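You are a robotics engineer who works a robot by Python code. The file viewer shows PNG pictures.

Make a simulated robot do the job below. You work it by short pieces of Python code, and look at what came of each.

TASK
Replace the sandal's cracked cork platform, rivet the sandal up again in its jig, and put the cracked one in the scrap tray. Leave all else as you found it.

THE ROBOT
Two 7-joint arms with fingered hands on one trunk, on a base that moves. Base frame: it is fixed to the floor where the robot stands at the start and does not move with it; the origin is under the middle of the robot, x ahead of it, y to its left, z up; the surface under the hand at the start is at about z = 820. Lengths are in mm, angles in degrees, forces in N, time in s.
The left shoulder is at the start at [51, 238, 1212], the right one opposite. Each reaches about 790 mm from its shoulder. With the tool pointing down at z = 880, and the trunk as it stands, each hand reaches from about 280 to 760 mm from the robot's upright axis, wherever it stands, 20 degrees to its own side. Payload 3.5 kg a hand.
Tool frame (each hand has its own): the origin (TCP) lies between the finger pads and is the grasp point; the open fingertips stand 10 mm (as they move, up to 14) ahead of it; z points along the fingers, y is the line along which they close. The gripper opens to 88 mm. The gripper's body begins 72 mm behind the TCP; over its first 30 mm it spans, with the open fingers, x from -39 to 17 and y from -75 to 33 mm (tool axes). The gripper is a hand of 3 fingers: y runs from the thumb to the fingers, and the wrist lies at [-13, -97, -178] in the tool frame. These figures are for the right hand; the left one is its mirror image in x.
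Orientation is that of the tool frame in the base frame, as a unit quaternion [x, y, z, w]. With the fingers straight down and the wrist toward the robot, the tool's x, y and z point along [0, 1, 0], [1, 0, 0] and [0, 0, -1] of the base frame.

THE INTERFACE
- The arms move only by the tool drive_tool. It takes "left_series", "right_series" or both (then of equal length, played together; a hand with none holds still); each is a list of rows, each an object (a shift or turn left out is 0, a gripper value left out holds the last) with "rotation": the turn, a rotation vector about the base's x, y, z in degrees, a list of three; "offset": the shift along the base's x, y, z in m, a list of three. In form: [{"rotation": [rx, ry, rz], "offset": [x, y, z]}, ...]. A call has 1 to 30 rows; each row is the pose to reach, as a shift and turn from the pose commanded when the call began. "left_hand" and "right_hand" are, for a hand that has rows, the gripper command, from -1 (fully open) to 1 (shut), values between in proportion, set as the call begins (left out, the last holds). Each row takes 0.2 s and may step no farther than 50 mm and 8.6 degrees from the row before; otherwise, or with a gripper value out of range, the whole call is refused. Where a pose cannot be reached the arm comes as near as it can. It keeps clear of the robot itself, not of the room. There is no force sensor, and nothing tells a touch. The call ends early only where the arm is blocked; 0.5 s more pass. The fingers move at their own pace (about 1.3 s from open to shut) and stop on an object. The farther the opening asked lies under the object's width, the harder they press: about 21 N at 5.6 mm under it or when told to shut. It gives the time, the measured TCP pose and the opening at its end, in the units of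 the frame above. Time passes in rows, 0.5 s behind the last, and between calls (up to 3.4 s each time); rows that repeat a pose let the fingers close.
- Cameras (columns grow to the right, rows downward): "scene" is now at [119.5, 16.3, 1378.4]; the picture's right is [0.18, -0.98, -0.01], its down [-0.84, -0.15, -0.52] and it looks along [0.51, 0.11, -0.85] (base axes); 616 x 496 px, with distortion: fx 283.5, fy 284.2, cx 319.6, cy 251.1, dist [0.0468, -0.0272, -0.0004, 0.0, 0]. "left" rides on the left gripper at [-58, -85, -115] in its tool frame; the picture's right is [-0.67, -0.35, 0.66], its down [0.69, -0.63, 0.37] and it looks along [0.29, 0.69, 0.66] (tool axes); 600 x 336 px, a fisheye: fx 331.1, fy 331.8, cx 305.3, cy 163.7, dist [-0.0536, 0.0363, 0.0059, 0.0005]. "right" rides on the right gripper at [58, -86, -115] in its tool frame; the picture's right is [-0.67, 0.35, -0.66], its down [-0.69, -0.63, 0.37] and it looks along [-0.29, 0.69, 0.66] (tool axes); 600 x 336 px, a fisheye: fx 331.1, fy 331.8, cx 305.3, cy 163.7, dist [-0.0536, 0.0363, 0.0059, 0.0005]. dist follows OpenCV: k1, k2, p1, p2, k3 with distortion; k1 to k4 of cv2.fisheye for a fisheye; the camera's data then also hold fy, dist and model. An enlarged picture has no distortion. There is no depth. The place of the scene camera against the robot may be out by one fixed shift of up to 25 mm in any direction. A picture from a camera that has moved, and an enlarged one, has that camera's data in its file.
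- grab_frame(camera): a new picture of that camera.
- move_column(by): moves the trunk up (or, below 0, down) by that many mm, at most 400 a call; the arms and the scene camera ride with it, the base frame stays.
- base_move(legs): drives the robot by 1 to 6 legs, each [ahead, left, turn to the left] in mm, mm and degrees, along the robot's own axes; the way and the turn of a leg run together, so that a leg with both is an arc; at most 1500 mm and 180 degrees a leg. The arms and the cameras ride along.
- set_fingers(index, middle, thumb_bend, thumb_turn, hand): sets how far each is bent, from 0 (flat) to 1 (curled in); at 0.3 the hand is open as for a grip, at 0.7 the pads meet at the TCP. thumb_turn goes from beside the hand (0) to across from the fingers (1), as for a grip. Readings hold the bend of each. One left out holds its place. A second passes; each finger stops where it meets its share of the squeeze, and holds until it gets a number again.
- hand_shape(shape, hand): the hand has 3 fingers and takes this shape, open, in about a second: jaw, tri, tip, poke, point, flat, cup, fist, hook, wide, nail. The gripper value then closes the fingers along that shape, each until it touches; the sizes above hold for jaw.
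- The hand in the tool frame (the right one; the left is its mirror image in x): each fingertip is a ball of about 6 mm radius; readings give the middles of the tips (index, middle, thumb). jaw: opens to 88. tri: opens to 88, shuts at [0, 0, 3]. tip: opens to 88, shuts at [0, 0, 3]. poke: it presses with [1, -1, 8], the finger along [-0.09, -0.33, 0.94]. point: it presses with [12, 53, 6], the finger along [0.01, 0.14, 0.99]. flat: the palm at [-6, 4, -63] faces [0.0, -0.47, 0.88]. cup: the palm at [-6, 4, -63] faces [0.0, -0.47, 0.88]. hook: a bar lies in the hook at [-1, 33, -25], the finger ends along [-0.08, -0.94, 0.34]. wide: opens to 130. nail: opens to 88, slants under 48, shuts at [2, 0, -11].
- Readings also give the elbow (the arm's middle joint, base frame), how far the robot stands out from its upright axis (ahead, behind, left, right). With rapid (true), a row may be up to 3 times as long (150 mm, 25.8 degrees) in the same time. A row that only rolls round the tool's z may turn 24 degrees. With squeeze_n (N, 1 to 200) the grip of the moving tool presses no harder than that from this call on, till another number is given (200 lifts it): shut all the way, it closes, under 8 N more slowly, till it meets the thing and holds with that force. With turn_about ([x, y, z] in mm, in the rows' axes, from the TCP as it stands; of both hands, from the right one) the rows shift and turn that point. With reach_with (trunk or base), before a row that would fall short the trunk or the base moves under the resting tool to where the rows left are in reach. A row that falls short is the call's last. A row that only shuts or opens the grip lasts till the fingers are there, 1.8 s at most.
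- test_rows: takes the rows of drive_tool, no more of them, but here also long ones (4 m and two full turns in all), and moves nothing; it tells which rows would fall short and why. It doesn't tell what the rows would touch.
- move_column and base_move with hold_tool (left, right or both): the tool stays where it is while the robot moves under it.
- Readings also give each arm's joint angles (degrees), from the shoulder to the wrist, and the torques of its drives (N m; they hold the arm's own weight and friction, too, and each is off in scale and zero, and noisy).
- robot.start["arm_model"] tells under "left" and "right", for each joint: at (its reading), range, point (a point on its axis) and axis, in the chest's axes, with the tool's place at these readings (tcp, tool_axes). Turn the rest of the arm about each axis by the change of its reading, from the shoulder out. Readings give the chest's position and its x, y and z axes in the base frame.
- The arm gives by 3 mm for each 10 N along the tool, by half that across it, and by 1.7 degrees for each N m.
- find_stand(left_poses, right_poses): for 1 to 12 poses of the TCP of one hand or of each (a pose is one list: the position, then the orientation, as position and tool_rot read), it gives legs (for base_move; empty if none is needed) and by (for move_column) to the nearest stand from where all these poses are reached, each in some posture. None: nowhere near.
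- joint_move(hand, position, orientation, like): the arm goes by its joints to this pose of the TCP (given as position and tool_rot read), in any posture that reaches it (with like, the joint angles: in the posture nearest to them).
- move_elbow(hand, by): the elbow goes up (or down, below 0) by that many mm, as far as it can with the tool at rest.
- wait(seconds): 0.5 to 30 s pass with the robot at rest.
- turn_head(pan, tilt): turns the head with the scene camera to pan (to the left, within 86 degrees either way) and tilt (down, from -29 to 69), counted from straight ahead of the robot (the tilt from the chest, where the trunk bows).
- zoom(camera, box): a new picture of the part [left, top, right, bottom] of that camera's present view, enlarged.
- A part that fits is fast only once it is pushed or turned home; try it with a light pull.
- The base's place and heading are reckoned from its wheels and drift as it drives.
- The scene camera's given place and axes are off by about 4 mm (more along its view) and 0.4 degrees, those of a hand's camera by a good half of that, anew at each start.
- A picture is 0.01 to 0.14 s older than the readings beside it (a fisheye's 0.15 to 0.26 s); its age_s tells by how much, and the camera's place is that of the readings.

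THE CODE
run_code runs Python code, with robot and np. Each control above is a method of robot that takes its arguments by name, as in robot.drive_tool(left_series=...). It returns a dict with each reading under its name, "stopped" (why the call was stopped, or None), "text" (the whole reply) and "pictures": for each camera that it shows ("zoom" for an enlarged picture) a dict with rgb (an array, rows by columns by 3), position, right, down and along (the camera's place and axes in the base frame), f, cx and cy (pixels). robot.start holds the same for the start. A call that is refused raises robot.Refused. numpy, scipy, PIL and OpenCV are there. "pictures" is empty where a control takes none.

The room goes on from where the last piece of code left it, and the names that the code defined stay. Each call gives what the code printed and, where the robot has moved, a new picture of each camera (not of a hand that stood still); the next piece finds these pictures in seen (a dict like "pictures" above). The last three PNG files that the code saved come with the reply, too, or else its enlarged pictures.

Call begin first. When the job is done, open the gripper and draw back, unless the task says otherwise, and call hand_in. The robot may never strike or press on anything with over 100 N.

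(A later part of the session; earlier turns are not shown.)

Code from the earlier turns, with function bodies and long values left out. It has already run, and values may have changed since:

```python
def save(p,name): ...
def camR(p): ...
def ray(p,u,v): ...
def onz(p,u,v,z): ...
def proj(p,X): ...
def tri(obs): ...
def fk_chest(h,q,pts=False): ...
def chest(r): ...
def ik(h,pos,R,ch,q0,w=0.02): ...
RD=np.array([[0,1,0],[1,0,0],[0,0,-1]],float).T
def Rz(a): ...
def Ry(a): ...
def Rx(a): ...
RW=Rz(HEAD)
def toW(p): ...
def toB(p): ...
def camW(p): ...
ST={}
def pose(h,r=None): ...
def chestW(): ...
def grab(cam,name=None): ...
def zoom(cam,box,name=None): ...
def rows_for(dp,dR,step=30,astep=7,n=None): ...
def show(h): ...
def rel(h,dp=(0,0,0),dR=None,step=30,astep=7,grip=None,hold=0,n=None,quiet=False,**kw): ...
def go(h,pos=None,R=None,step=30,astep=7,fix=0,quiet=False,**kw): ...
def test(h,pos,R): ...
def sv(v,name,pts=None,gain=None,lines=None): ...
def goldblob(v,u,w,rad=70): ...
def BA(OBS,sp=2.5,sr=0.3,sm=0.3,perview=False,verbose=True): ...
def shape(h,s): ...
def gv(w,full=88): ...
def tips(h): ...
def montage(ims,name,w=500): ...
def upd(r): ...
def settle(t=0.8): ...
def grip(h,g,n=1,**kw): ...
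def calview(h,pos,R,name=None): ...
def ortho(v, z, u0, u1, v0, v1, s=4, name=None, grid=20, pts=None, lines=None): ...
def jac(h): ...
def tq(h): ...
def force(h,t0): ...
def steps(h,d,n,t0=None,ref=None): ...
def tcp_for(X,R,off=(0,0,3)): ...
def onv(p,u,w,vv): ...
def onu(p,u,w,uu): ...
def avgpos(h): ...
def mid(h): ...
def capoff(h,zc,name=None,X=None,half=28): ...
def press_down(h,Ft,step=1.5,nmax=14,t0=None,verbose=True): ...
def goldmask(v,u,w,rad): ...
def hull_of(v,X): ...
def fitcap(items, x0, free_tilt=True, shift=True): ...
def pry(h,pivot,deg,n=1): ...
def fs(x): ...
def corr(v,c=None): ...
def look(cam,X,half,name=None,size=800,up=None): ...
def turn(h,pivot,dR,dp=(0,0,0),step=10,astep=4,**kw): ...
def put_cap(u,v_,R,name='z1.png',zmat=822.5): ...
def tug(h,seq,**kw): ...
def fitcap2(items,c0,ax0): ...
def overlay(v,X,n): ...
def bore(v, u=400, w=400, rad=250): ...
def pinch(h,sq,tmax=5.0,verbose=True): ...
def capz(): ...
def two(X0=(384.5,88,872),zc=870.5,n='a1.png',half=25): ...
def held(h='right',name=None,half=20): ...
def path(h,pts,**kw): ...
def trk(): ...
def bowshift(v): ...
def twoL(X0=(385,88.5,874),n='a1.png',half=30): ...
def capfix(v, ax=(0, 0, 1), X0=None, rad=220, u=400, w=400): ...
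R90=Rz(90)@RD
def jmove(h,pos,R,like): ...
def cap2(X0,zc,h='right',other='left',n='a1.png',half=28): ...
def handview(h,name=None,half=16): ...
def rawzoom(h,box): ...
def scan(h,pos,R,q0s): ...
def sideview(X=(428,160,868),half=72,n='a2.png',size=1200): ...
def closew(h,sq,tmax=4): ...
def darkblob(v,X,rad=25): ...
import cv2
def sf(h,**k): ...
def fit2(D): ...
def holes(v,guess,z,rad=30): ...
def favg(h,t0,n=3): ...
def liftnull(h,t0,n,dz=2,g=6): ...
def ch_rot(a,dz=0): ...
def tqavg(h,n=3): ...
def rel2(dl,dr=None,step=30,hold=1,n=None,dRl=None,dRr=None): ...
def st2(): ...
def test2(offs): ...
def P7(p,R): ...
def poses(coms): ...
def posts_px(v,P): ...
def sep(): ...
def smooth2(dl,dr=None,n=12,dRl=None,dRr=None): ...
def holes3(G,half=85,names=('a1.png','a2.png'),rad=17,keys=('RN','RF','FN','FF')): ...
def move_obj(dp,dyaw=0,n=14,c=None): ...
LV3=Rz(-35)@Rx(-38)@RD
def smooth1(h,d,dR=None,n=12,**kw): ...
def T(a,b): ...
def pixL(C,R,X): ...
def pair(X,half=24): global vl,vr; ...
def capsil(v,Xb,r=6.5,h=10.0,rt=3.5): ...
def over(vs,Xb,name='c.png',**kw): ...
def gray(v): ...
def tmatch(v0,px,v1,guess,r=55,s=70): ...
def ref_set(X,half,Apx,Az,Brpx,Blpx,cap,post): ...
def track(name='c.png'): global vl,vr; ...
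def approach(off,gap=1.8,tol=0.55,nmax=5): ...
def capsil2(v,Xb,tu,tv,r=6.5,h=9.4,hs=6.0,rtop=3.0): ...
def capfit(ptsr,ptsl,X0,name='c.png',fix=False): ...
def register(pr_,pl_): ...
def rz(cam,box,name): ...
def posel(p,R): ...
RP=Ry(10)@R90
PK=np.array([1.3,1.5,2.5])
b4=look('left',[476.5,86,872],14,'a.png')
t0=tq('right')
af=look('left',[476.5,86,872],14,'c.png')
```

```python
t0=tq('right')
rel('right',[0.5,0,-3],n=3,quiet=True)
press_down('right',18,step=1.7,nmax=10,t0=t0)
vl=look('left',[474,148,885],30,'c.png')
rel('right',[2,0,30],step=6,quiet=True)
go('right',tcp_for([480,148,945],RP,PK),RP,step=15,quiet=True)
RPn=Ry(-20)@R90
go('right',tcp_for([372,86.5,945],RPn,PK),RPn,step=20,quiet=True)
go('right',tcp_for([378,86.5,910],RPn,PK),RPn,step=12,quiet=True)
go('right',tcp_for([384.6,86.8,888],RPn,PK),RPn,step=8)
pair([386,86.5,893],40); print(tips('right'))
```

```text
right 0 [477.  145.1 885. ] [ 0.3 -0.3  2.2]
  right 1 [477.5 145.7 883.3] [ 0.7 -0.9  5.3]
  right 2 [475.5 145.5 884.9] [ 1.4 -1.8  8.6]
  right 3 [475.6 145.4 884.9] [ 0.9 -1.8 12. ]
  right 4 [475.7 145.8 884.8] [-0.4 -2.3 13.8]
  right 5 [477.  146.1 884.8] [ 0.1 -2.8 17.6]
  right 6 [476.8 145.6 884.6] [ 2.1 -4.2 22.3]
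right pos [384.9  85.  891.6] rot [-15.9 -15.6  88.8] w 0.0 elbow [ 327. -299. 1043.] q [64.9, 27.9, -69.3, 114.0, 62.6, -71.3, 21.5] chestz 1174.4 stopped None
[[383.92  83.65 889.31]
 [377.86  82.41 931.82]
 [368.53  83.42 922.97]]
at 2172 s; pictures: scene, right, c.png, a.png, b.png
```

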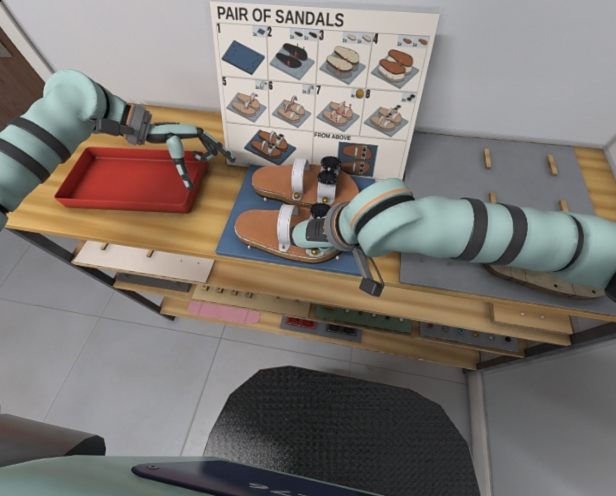

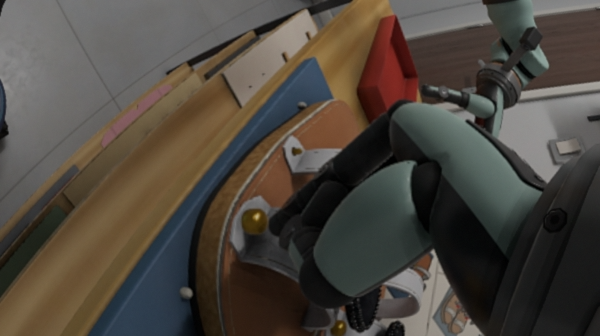

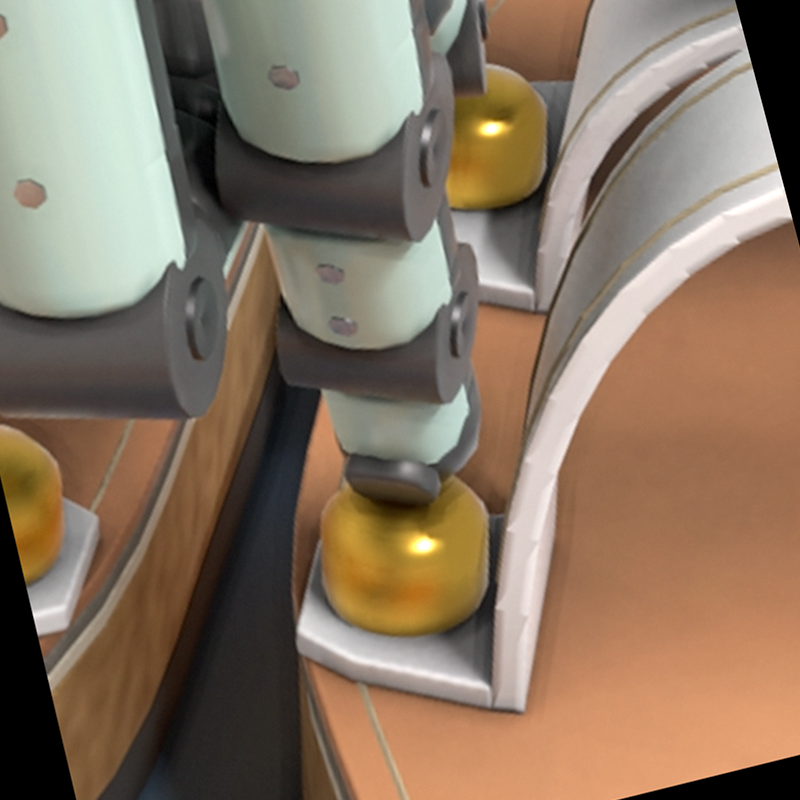

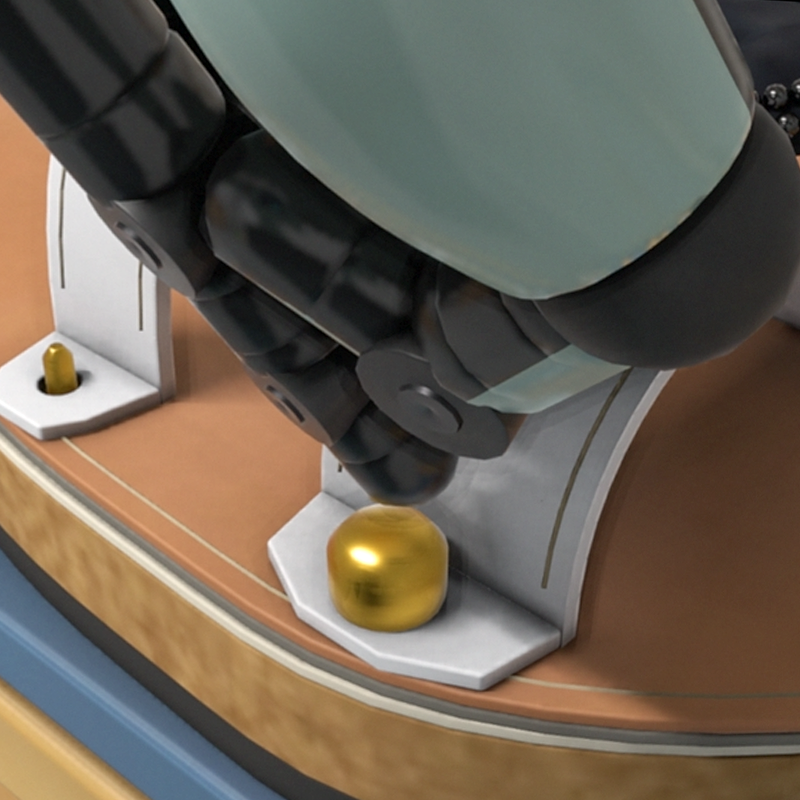

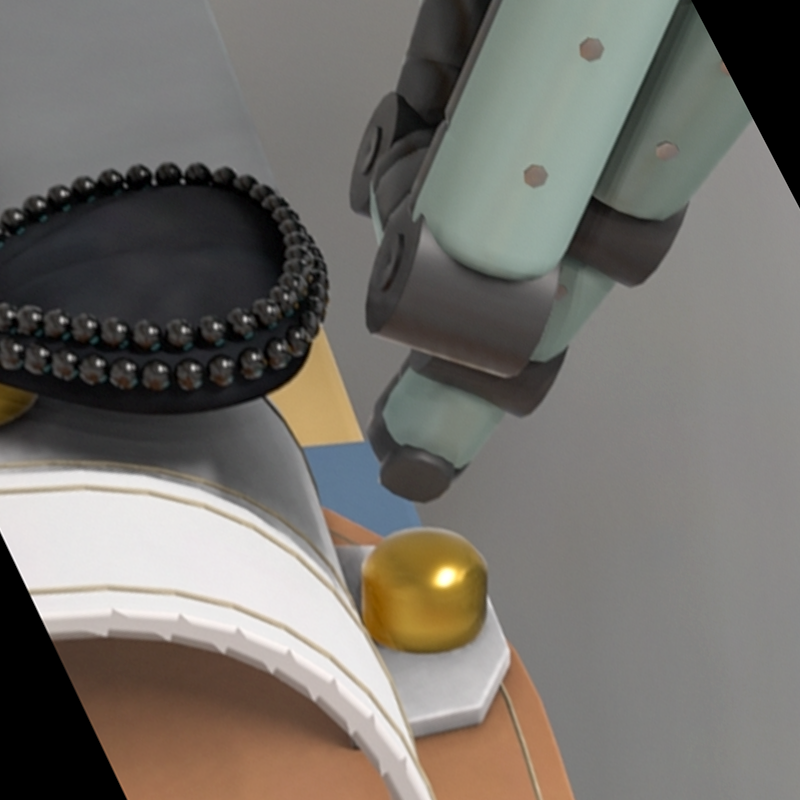

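```python
t0=tq('right')
rel('right',[-0.5,0.8,-5],n=3,quiet=True)
for i in range(10):
    rel('right',[0.35*(i>0),0,-1.6],quiet=True,hold=1); F=force('right',t0); print(i,pose('right')[0].round(1),F.round(1))
    if F[2]>18: break
vl=look('left',[386,86.5,885],30,'a.png')
rel('right',[-8,0,30],step=6,quiet=True)
rel('right',[-10,0,40],step=15,quiet=True)
vr=look('right',[386,100,872],45,'b.png')
vl=look('left',[430,115,885],75,'c.png')
```

```text
0 [383.6  86.1 886.8] [-0.4 -1.1  4.2]
1 [383.5  86.1 886.8] [-0.6 -1.9  8.6]
2 [385.3  86.4 886.8] [-1.  -3.4 15.3]
3 [385.4  87.  886.7] [-1.4 -4.2 21.4]
at 2189 s; pictures: scene, right, a.png, b.png, c.png
```

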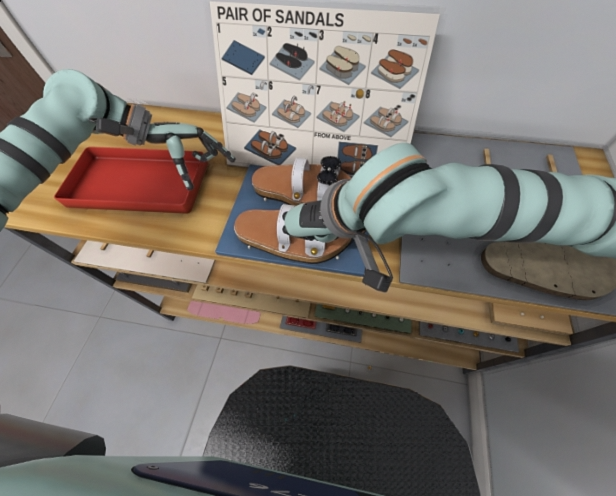

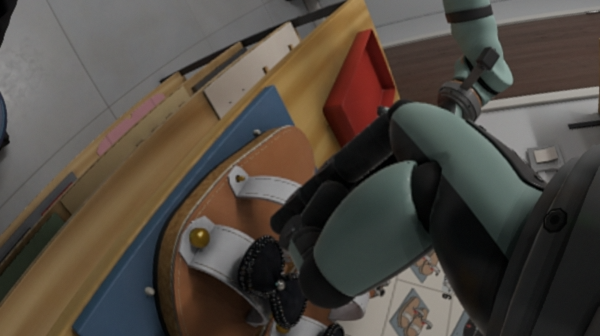

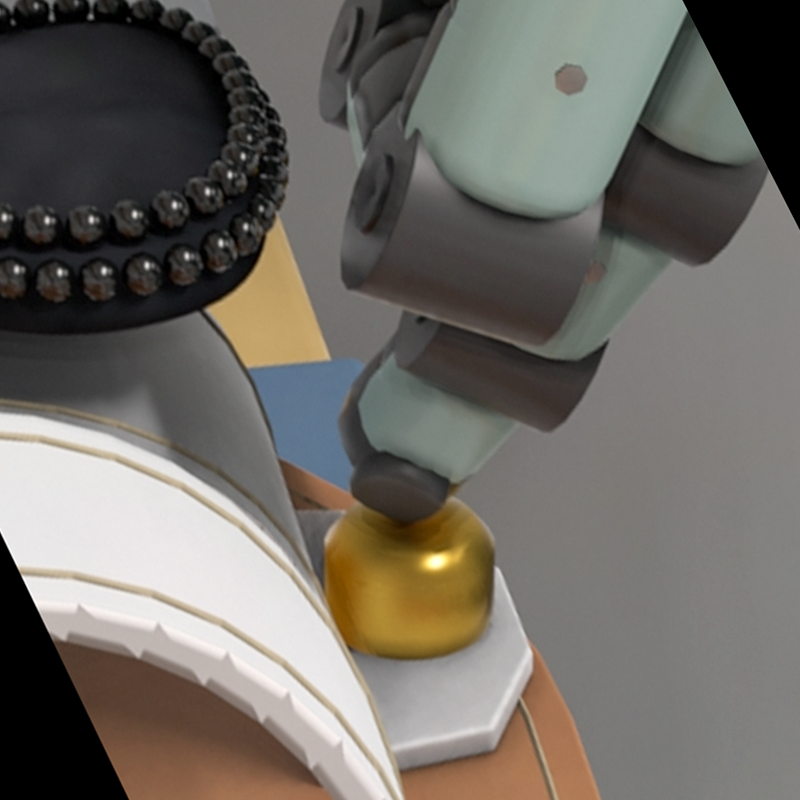

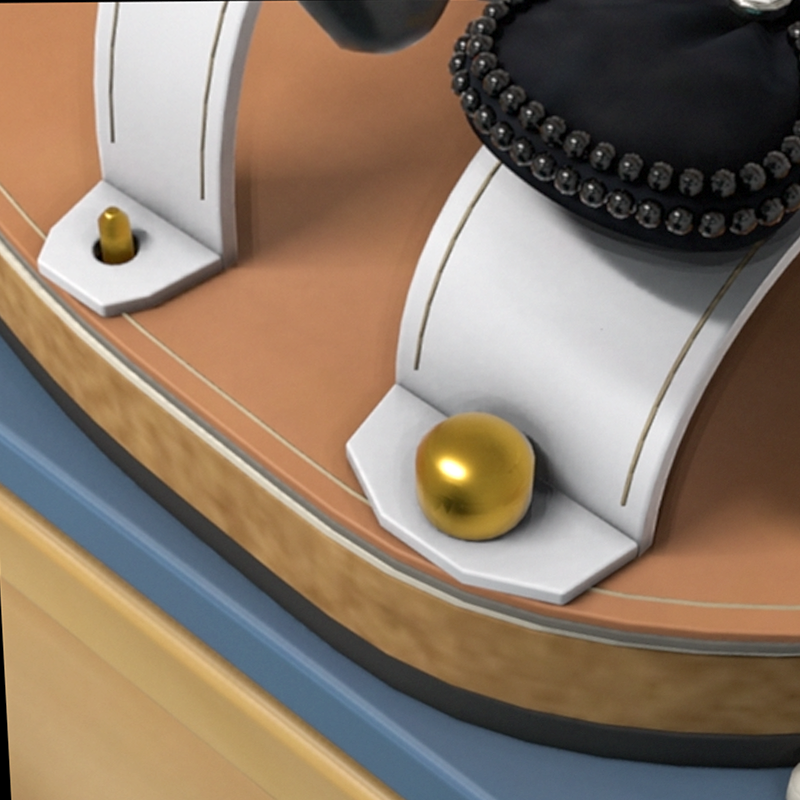

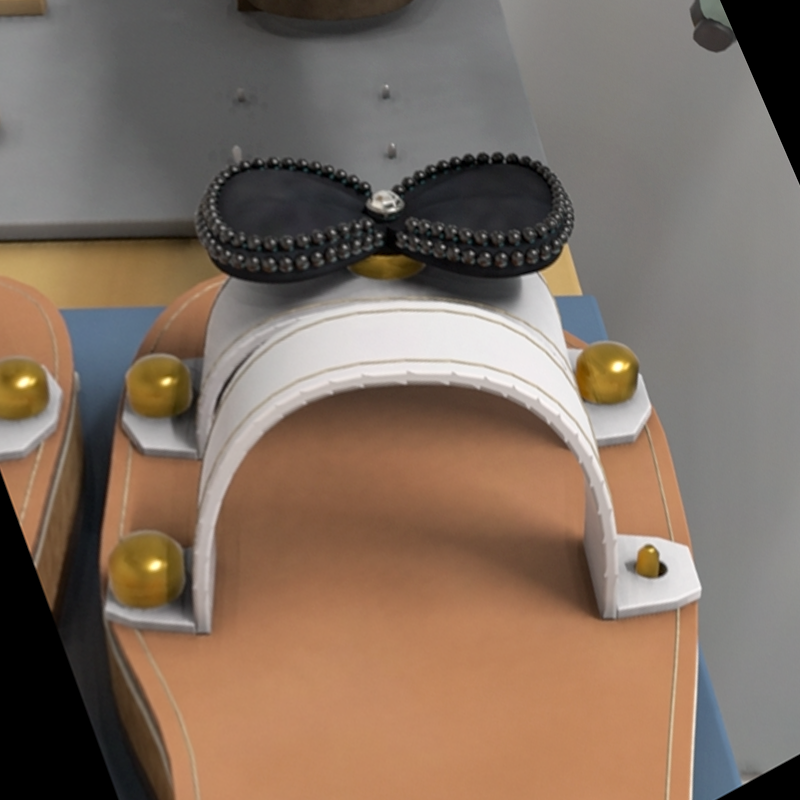

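```python
from PIL import Image
print('robot in W',toW([18,43.2,0]))
ims=[]
for pan,tilt in ((85,30),(45,35),(-45,40),(-85,35)):
    r=upd(robot.turn_head(pan=pan,tilt=tilt)); g=robot.grab_frame(camera='scene'); ims.append(np.asarray(g['pictures']['scene']['rgb']).astype(np.uint8))
Image.fromarray(np.vstack([np.hstack(ims[:2]),np.hstack(ims[2:])])).save('a.png')
upd(robot.turn_head(pan=10,tilt=55))
```

```text
robot in W [ 1.31 -2.82  0.  ]
at 2205 s; pictures: scene, a.png
```

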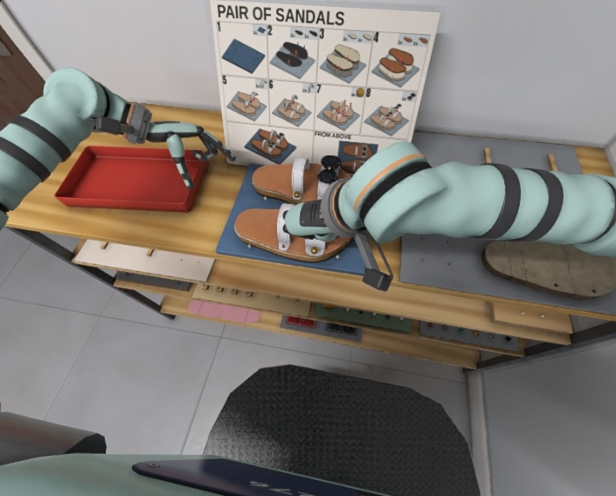

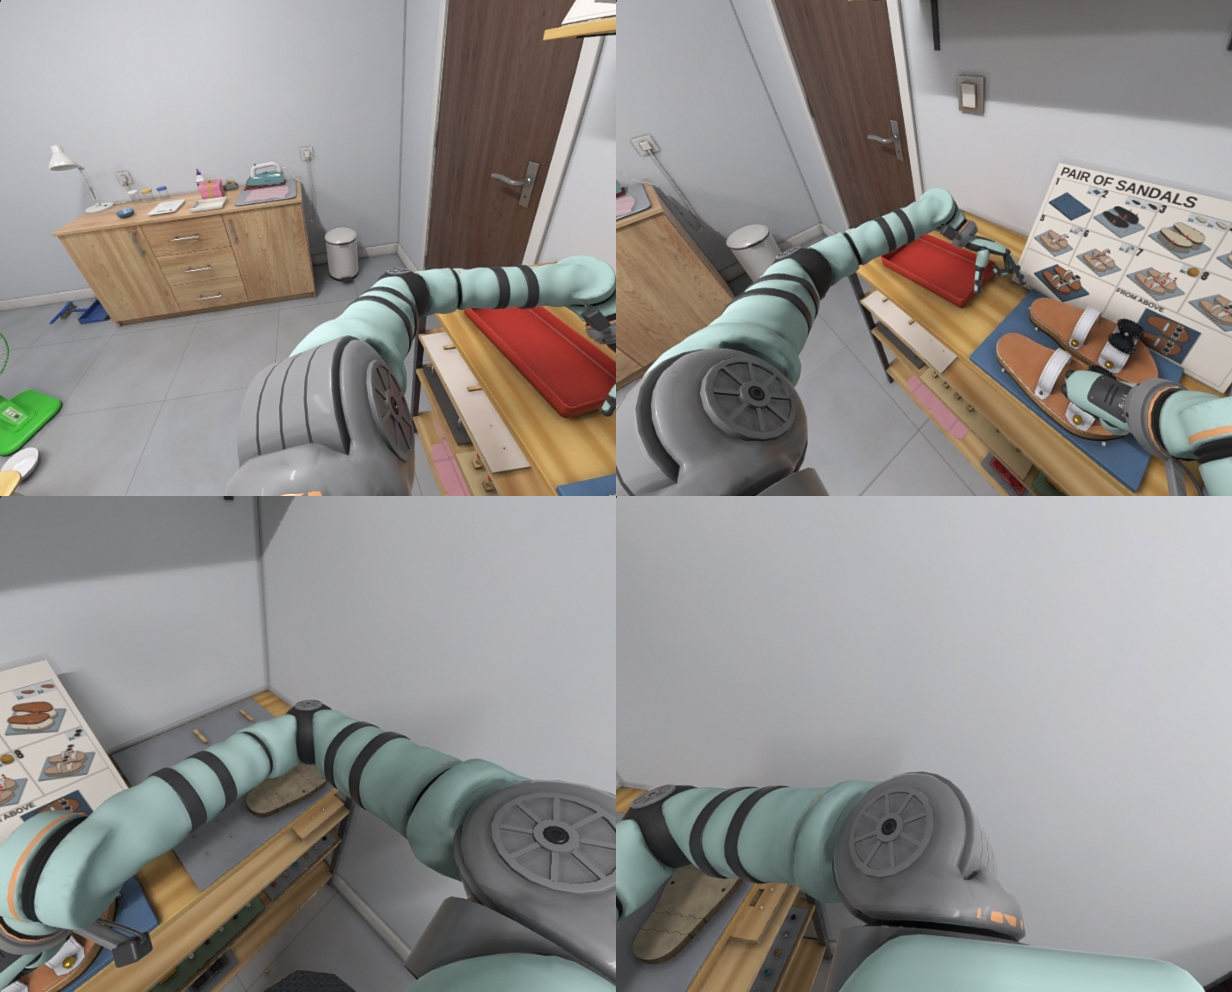

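```python
upd(robot.turn_head(pan=86,tilt=30))
z=rz('scene',[90,140,310,240],'a.png')
z=rz('scene',[0,270,160,496],'b.png')
upd(robot.turn_head(pan=10,tilt=-10))
g=robot.grab_frame(camera='scene'); Image.fromarray(np.asarray(g['pictures']['scene']['rgb']).astype(np.uint8)).save('c.png')
upd(robot.turn_head(pan=10,tilt=55))
```

```text
at 2216 s; pictures: scene, a.png, b.png, c.png
```

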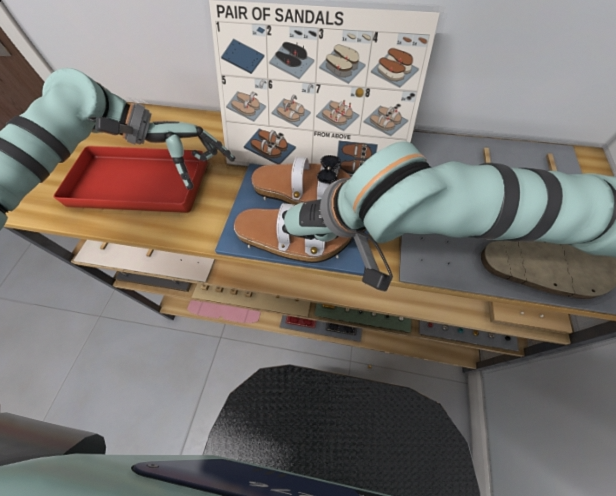

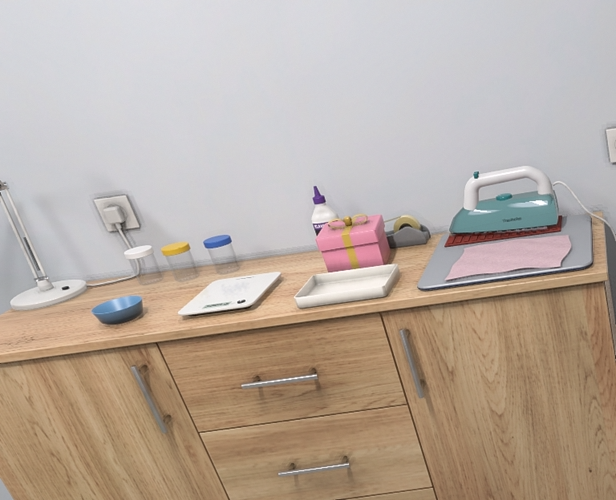

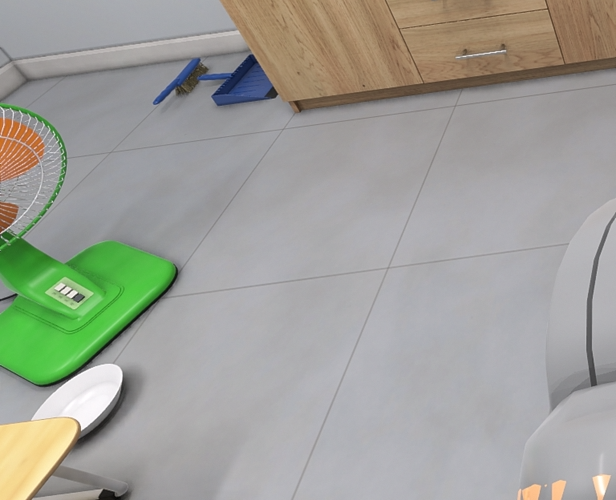

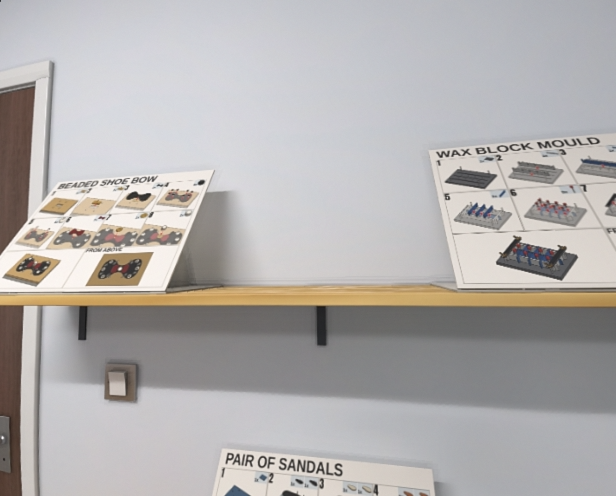

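```python
go('right',[380,-60,990],Rz(45)@RD,step=30,astep=7)
upd(robot.move_elbow(hand='right',by=-60)); show('right')
go('left',[470,330,975],LV3,step=25)
LT=Rz(0)@RD
test('left',[480,420,975],LT)
go('left',[480,420,975],LT,step=25,astep=6)
vl=look('left',[520,420,840],110,'a.png')
vs=look('scene',[545,535,840],200,'b.png')
```

```text
right pos [380.1 -60.5 991.3] rot [ 0.1 -0.3 45. ] w 0.0 elbow [ 292. -422. 1124.] q [66.0, 55.7, -54.4, 136.5, 82.6, -88.0, 73.3] chestz 1175.5 stopped None
right pos [379.7 -60.5 991.4] rot [ 0.1 -0.2 45. ] w 0.0 elbow [ 284. -405. 1071.] q [56.9, 48.6, -43.6, 136.1, 86.0, -100.4, 72.1] chestz 1174.8 stopped None
left pos [469.7 328.5 974.6] rot [-36.6  11.4 -33.5] w 76.4 elbow [ 168.  510. 1097.] q [33.2, 71.9, -21.0, 85.4, 145.5, -84.5, 7.9] chestz 1174.8 stopped None
every row is in reach
left fingertips at the last pose, as now bent (base frame): [[662.0, 247.0, 974.0], [617.0, 272.0, 1015.0], [572.0, 282.0, 975.0]]
left pos [479.8 421.  976.8] rot [-0.3 -0.1  0.2] w 76.4 elbow [ 114.  539. 1188.] q [25.2, 93.2, -23.5, 110.8, 87.1, -59.7, 51.4] chestz 1174.8 stopped None
at 2230 s; pictures: scene, right, left, a.png, b.png
```

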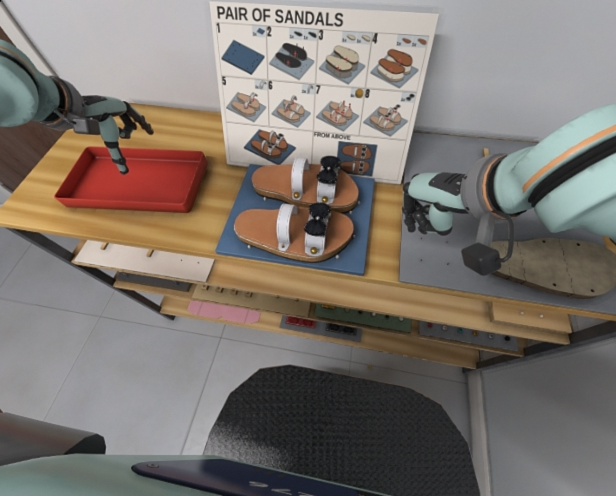

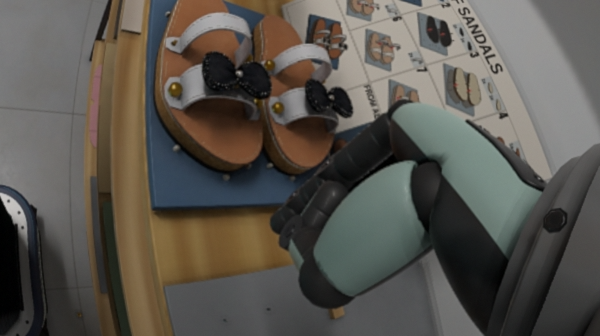

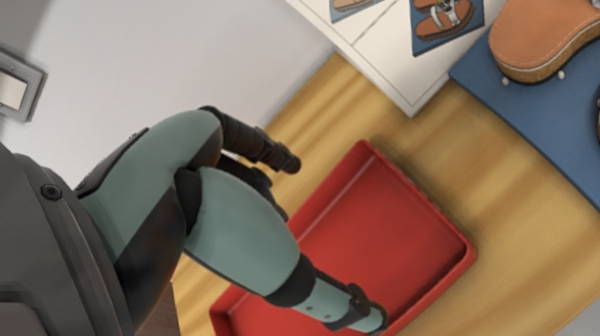

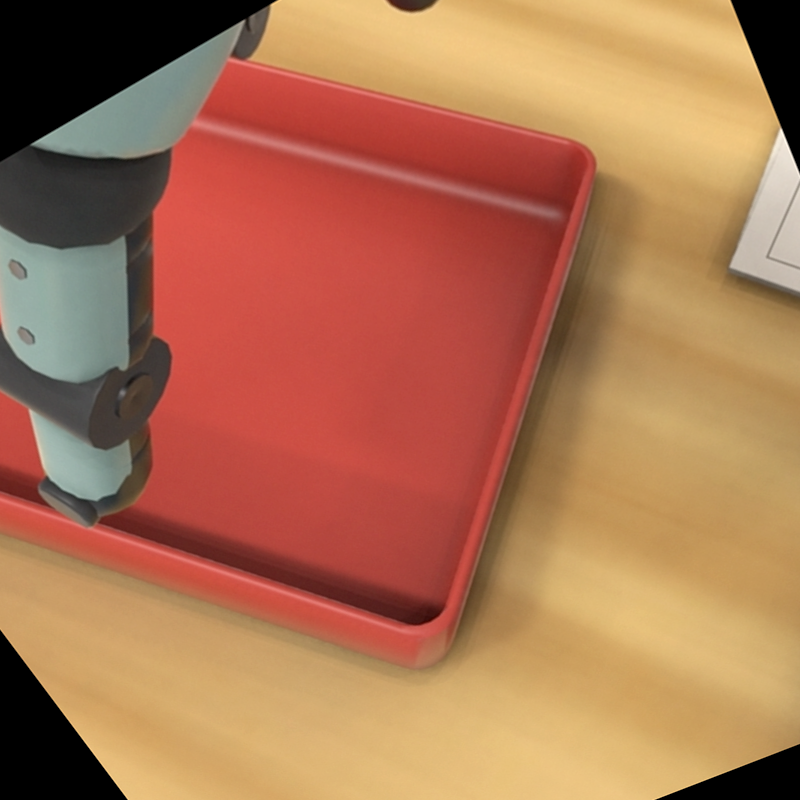

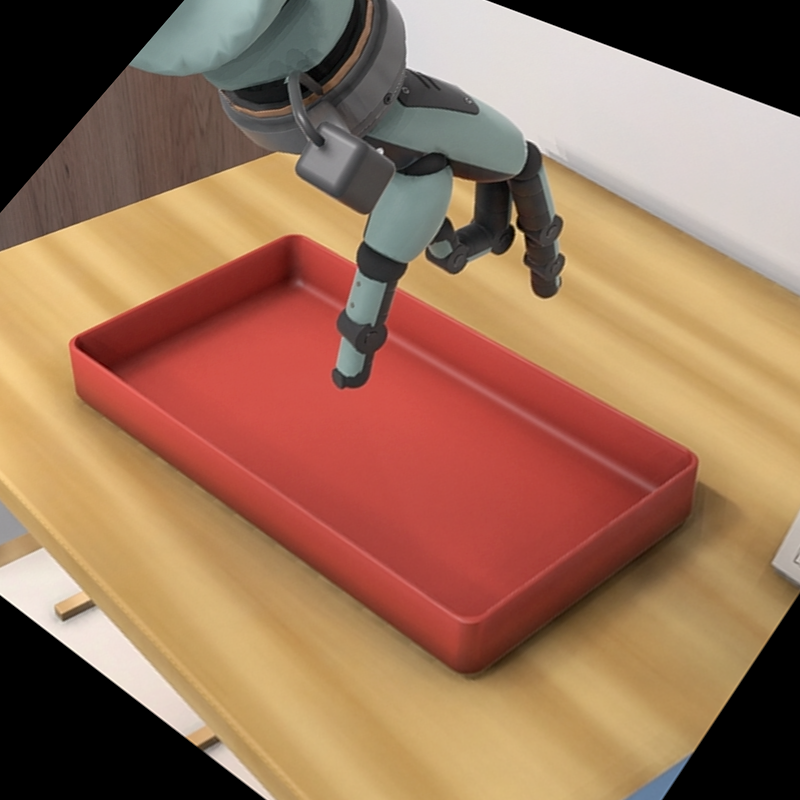

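```python
for n,a,b in (('NR top',(440,630),(472,622)),('FR top',(592,146),(697,456)),('NR foot',(428,668),(467,674))):
    print(n,tri([(vl,*a),(vs,*b)]))
for z in (850,853,856):
    print(z,[np.round(onz(vs,*p,z)[:2],1) for p in ((472,622),(697,456),(296,234),(70,343))], [np.round(onz(vl,*p,z)[:2],1) for p in ((440,630),(592,146))])
print(onz(vl,428,668,820))
vl2=look('left',[462,400,845],25,'a.png')
TRAY0=dict(scene=vs,left=vl)
```

```text
NR top (array([461.99, 382.9 , 853.77]), array([0.21, 0.21]))
FR top (array([614.41, 400.12, 854.38]), array([0.25, 0.25]))
NR foot (array([460.55, 384.1 , 822.95]), array([0.82, 0.82]))
850 [array([464.8, 385.7]), array([618.4, 403.5]), array([587.8, 683. ]), array([434.2, 667.5])] [array([462.8, 383.3]), array([618.8, 400.8])]
853 [array([462.7, 383.4]), array([615.4, 401.1]), array([585. , 678.9]), array([432.4, 663.5])] [array([462. , 383.1]), array([616. , 400.3])]
856 [array([460.7, 381.1]), array([612.4, 398.7]), array([582.2, 674.8]), array([430.5, 659.4])] [array([461.2, 382.8]), array([613.3, 399.9])]
[460.52 384.77 820.  ]
at 2233 s; pictures: a.png
```

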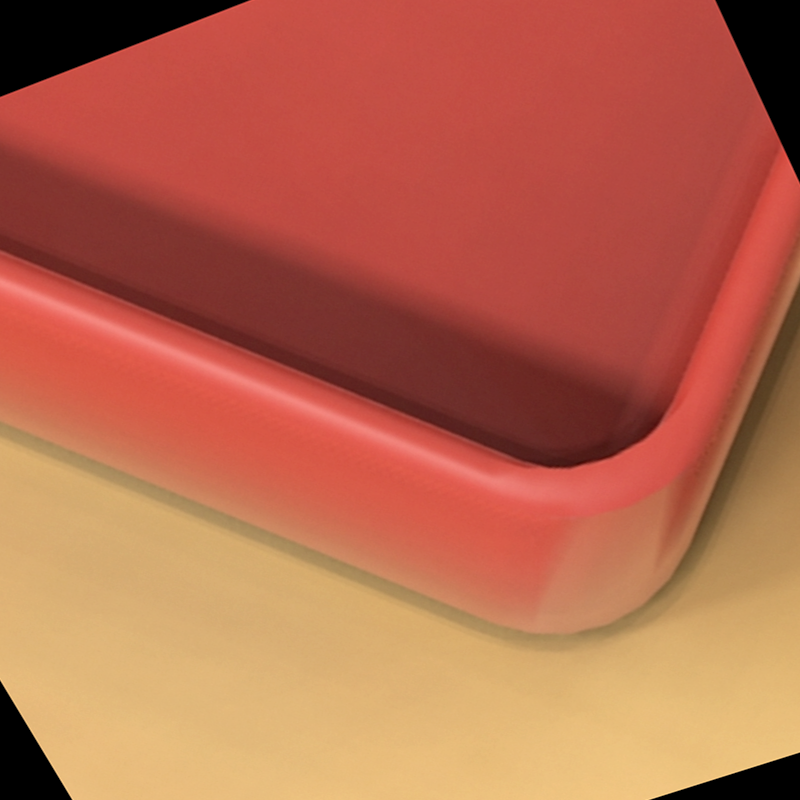

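```python
shape('left','poke'); grip('left',1,n=2,squeeze_n=200)
PKL=np.array([-1.3,1.5,2.5])
RLp=Rz(-30)@RD
test('left',tcp_for([538,372,842],RLp,PKL),RLp)
go('left',tcp_for([538,372,900],RLp,PKL),RLp,step=20)
go('left',tcp_for([538,374,846],RLp,PKL),RLp,step=12)
s0=look('scene',[545,535,840],200)
vl=look('left',[538,385,845],45,'a.png')
print(tips('left'))
```

```text
poke 0.1 [0.71, 0.92, 1.0, 0.91] [[-1.0, 2.2, 2.3], [8.2, -2.8, -37.9], [-10.3, 2.6, -31.4]]
grip 1 w 0.1 [0.71, 0.93, 1.0, 1.0] [[-1.2, -2.8, 2.1], [7.3, -3.7, -39.6], [-5.5, -2.8, -34.5]] [480.4 420.7 976.8]
every row is in reach
left fingertips at the last pose, as now bent (base frame): [[651.0, 201.0, 842.0], [657.0, 208.0, 884.0], [648.0, 199.0, 879.0]]
left pos [536.5 373.5 900.8] rot [  0.1  -0.1 -29.9] w 0.1 elbow [ 176.  507. 1092.] q [35.5, 70.6, -29.7, 91.0, 98.4, -61.6, 4.6] chestz 1174.8 stopped None
left pos [538.1 375.  849.2] rot [  0.3  -0.  -29.9] w 0.1 elbow [ 180.  495. 1066.] q [32.7, 65.6, -30.7, 86.0, 94.3, -56.6, -1.1] chestz 1174.8 stopped None
[[534.24 373.73 848.79]
 [538.35 383.04 889.03]
 [532.54 372.34 883.28]]
at 2242 s; pictures: scene, left, a.png
```

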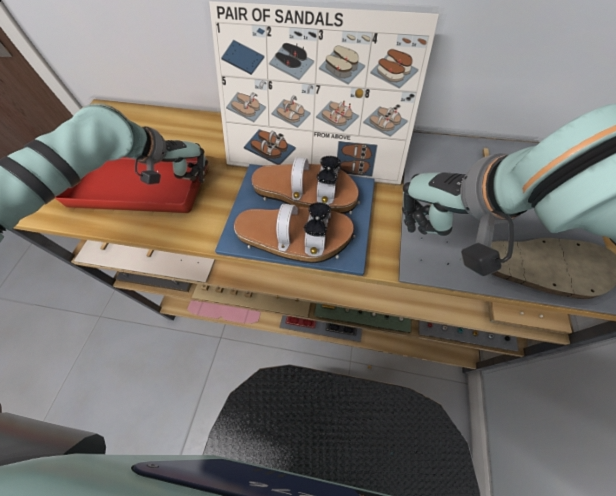

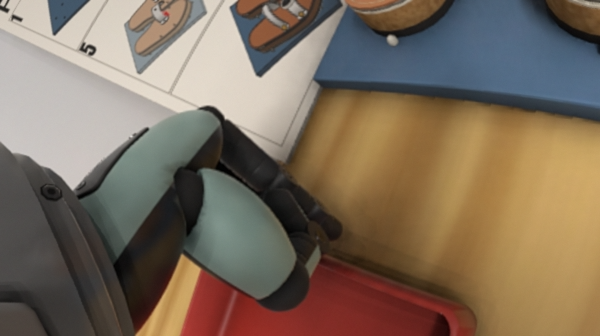

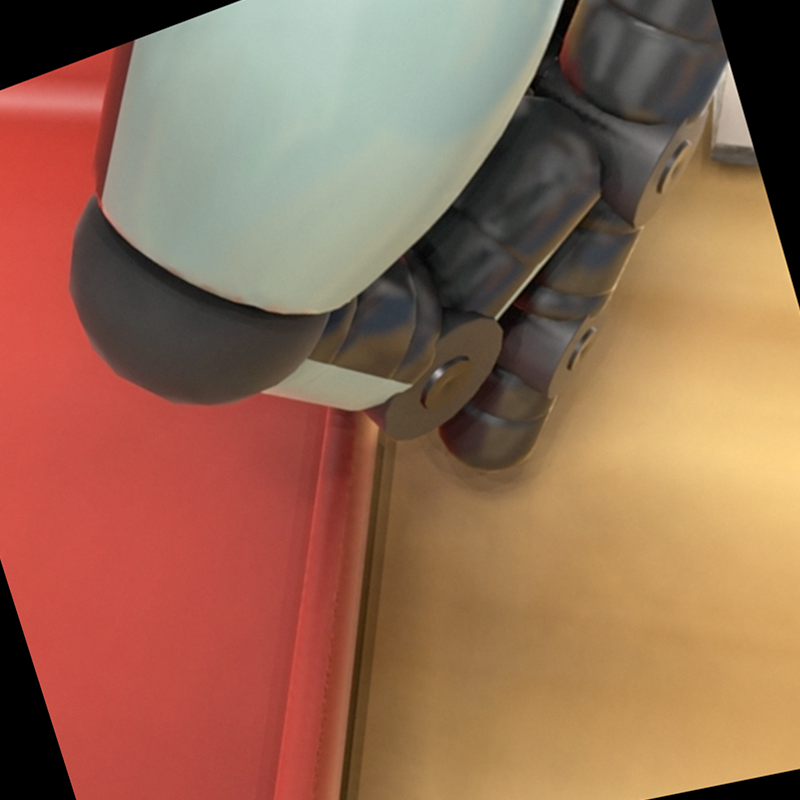

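```python
t0=tq('left')
rel('left',[0,6,-2],n=2,quiet=True)
tot=6
for i in range(6):
    rel('left',[0,2,0],quiet=True,hold=1); tot+=2; F=force('left',t0); print(i,tips('left')[0].round(1),F.round(1))
    if abs(F[1])>5: break
rel('left',[0,-tot,2],n=3,quiet=True)
s1=look('scene',[545,535,840],200,'a.png')
for q in ((472,630),(75,370)): print(q,tmatch(s0,q,s1,q,r=40,s=30))
print('bench corner',tmatch(s0,(70,605),s1,(70,605),r=40,s=30))
```

```text
0 [534.3 384.  846.4] [ 0.8 -0.7 -0.7]
1 [535.  385.4 844.5] [ 0.4 -0.3 -0.2]
2 [538.7 387.1 844.1] [-0.6 -0.6  0.5]
3 [538.5 388.4 845.6] [ 0.6 -0.6 -0.6]
4 [534.5 392.  844.5] [ 0.1 -0.2  0. ]
5 [537.6 392.4 846.6] [ 0.1 -0.7 -0.1]
(472, 630) (array([453, 620]), 0.993372917175293)
(75, 370) (array([ 73, 370]), 0.9652577042579651)
bench corner (array([ 70, 605]), 0.9998560547828674)
at 2250 s; pictures: scene, a.png
```

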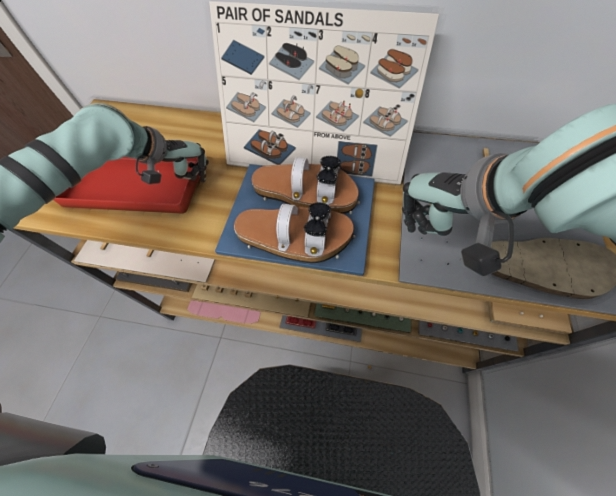

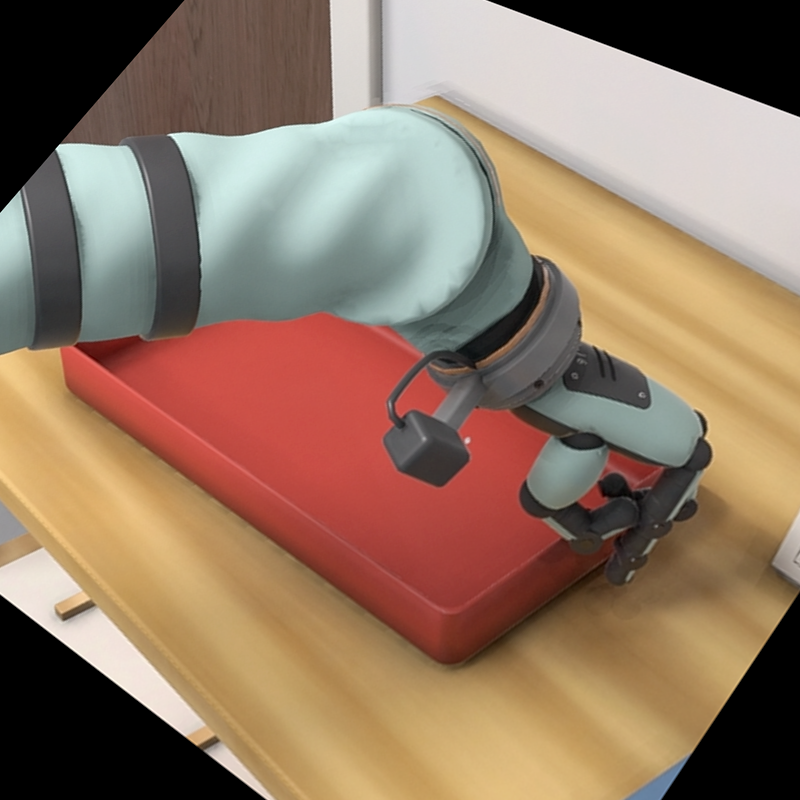

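```python
rel('left',[0,-5,70],step=20,quiet=True)
go('left',[400,300,1000],Rz(-20)@RD,step=30)
go('right',[400,-200,1000],Rz(15)@RD,step=30)
upd(robot.move_elbow(hand='right',by=-100)); upd(robot.move_elbow(hand='left',by=-100)); show('right'); show('left')
def basepose():
    x,y,h=ST['robot_x_y_heading'] if 'robot_x_y_heading' in ST else [ST[k] for k in ST if 'heading' in k][0]
    return np.r_[toW([x,y,0])[:2], h-np.degrees(np.arctan2(RW[1,0],RW[0,0]))]
print([k for k in ST]); print(basepose())
r=upd(robot.base_move(legs=[[-150,80,0]])); print(r['stopped'],basepose())
r=upd(robot.base_move(legs=[[-50,40,50]])); print(r['stopped'],basepose())
ims=[]
for pan,tilt in ((86,35),(20,40)):
    r=upd(robot.turn_head(pan=pan,tilt=tilt)); g=robot.grab_frame(camera='scene'); ims.append(g['pictures']['scene'])
Image.fromarray(np.hstack([np.asarray(i['rgb']).astype(np.uint8) for i in ims])).save('a.png')
ROOM=ims
```

```text
left pos [ 399.9  300.1 1001.1] rot [ -0.2   0.1 -20.4] w 0.1 elbow [ 101.  537. 1224.] q [24.7, 100.4, -20.6, 134.5, 89.2, -56.9, 52.4] chestz 1174.6 stopped None
right pos [ 400.7 -199.3  998.2] rot [-0.1  0.3 15.2] w 0.0 elbow [ 203. -495. 1117.] q [44.9, 71.3, -31.5, 140.7, 86.5, -99.1, 87.2] chestz 1176.0 stopped None
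right pos [ 400.2 -197.3  998.7] rot [-0.1  0.3 15.3] w 0.0 elbow [ 203. -447. 1016.] q [34.0, 50.2, -13.9, 140.0, 93.5, -126.5, 87.3] chestz 1176.1 stopped None
left pos [ 400.   298.8 1002.7] rot [ -0.3   0.2 -20.4] w 0.1 elbow [ 101.  532. 1121.] q [14.1, 79.3, 0.0, 133.7, 93.9, -82.6, 52.8] chestz 1176.1 stopped None
['stopped', 'text', 'time', 'left_position', 'left_tool_rot', 'left_gripper_width', 'left_shape', 'left_bend', 'left_fingertips', 'left_joint angles', 'left_joint torques', 'left_elbow', 'right_position', 'right_tool_rot', 'right_gripper_width', 'right_shape', 'right_bend', 'right_fingertips', 'right_joint angles', 'right_joint torques', 'right_elbow', 'trunk travel left (down, up)', 'robot x, y, heading', 'stands out', 'chest position', 'chest axes', 'head pan, tilt', "left joints allow a turn about the tool's z of", "right joints allow a turn about the tool's z of", 'right hand out of reach, approached as far as the arm can', 'left hand out of reach, approached as far as the arm can']
[ 1.27 -2.72 -0.3 ]
None [-149.6    80.12    0.  ]
None [-211.78   93.87   50.7 ]
at 2265 s; pictures: scene, right, left, a.png
```

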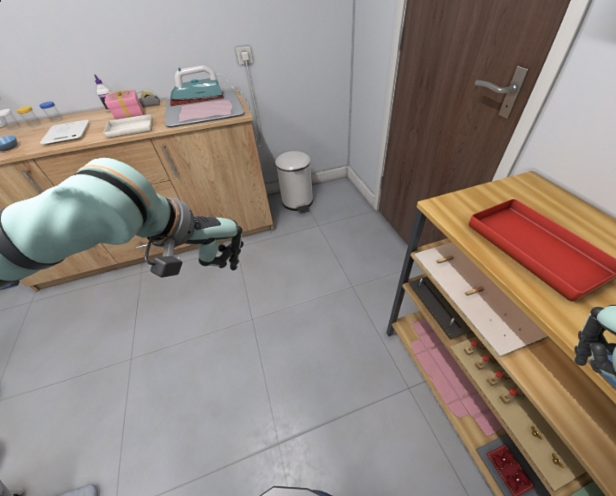

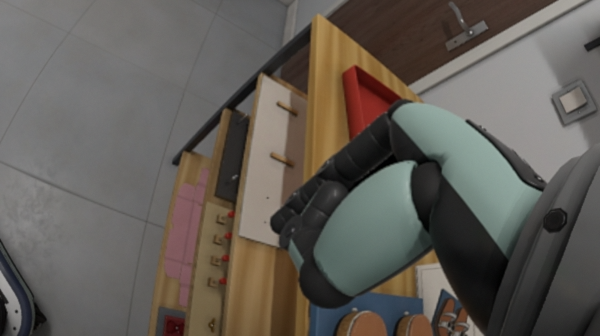

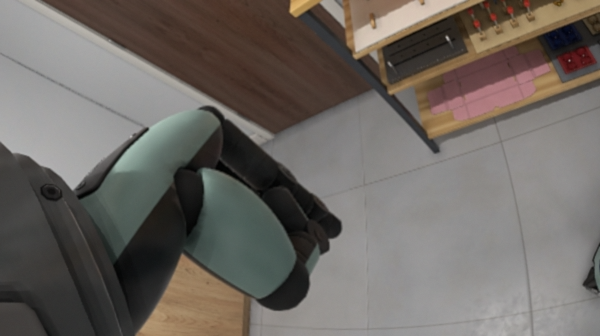

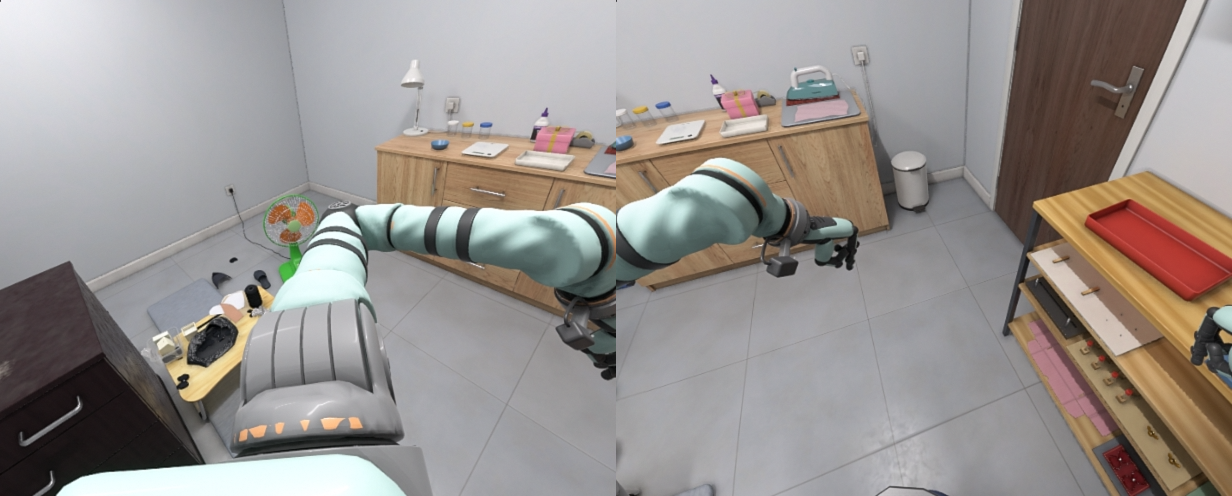

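```python
def sray(pic,px,py):
    K=np.array([[283.5,0,319.6],[0,284.2,251.1],[0,0,1]]); D=np.array([0.0468,-0.0272,-0.0004,0,0])
    x,y=cv2.undistortPoints(np.array([[[px,py]]],float),K,D)[0,0]
    d=np.array(pic['along'])+x*np.array(pic['right'])+y*np.array(pic['down'])
    return toW(pic['position']),RW.T@d
def son(pic,px,py,z=0):
    o,d=sray(pic,px,py); return np.round(o+d*(z-o[2])/d[2])
print('cab top corner',[son(ROOM[0],130,360,z) for z in (600,700,800,900)])
print('cab back top',[son(ROOM[0],70,262,z) for z in (600,700,800,900)])
print('cab bottom',[son(ROOM[0],203,462,z) for z in (0,100,200)])
print('table corner',[son(ROOM[0],188,400,z) for z in (300,400,500)])
print('back wall',son(ROOM[0],120,285),son(ROOM[0],305,195))
print('fan',son(ROOM[0],285,275))
print('bench leg',son(ROOM[1],1005-616,335),'door',son(ROOM[1],995-616,215),son(ROOM[1],1020-616,245),'bin',son(ROOM[1],915-616,212),'sideboard',son(ROOM[1],890-616,230),son(ROOM[1],655-616,290))
print('bench corner',son(ROOM[1],1033-616,203,820),son(ROOM[1],1148-616,172,820))
print(ST['stands out'])
vs=look('scene',[400,760,80],160,'a.png')
vl=look('left',[400,760,80],160,'b.png')
```

```text
cab top corner [array([-1182.,    77.,   600.]), array([-1065.,    94.,   700.]), array([-947.,  110.,  800.]), array([-830.,  127.,  900.])]
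cab back top [array([-2117.,    16.,   600.]), array([-1881.,    40.,   700.]), array([-1645.,    65.,   800.]), array([-1408.,    89.,   900.])]
cab bottom [array([-1062.,    64.,     0.]), array([-1005.,    74.,   100.]), array([-947.,   85.,  200.])]
table corner [array([-1137.,   144.,   300.]), array([-1056.,   150.,   400.]), array([-975.,  155.,  500.])]
back wall [-2739.   115.     0.] [-2742.  2114.     0.]
fan [-1767.  1055.     0.]
bench leg [378. 795.   0.] door [ 789. 1679.    0.] [ 793. 1334.    0.] bin [ 240. 1945.    0.] sideboard [  10. 1814.    0.] [-1453.  1814.     0.]
bench corner [361. 817. 820.] [805. 817. 820.]
[440.0, 262.0, 606.0, 522.0]
at 2265 s; pictures: scene, a.png, b.png
```

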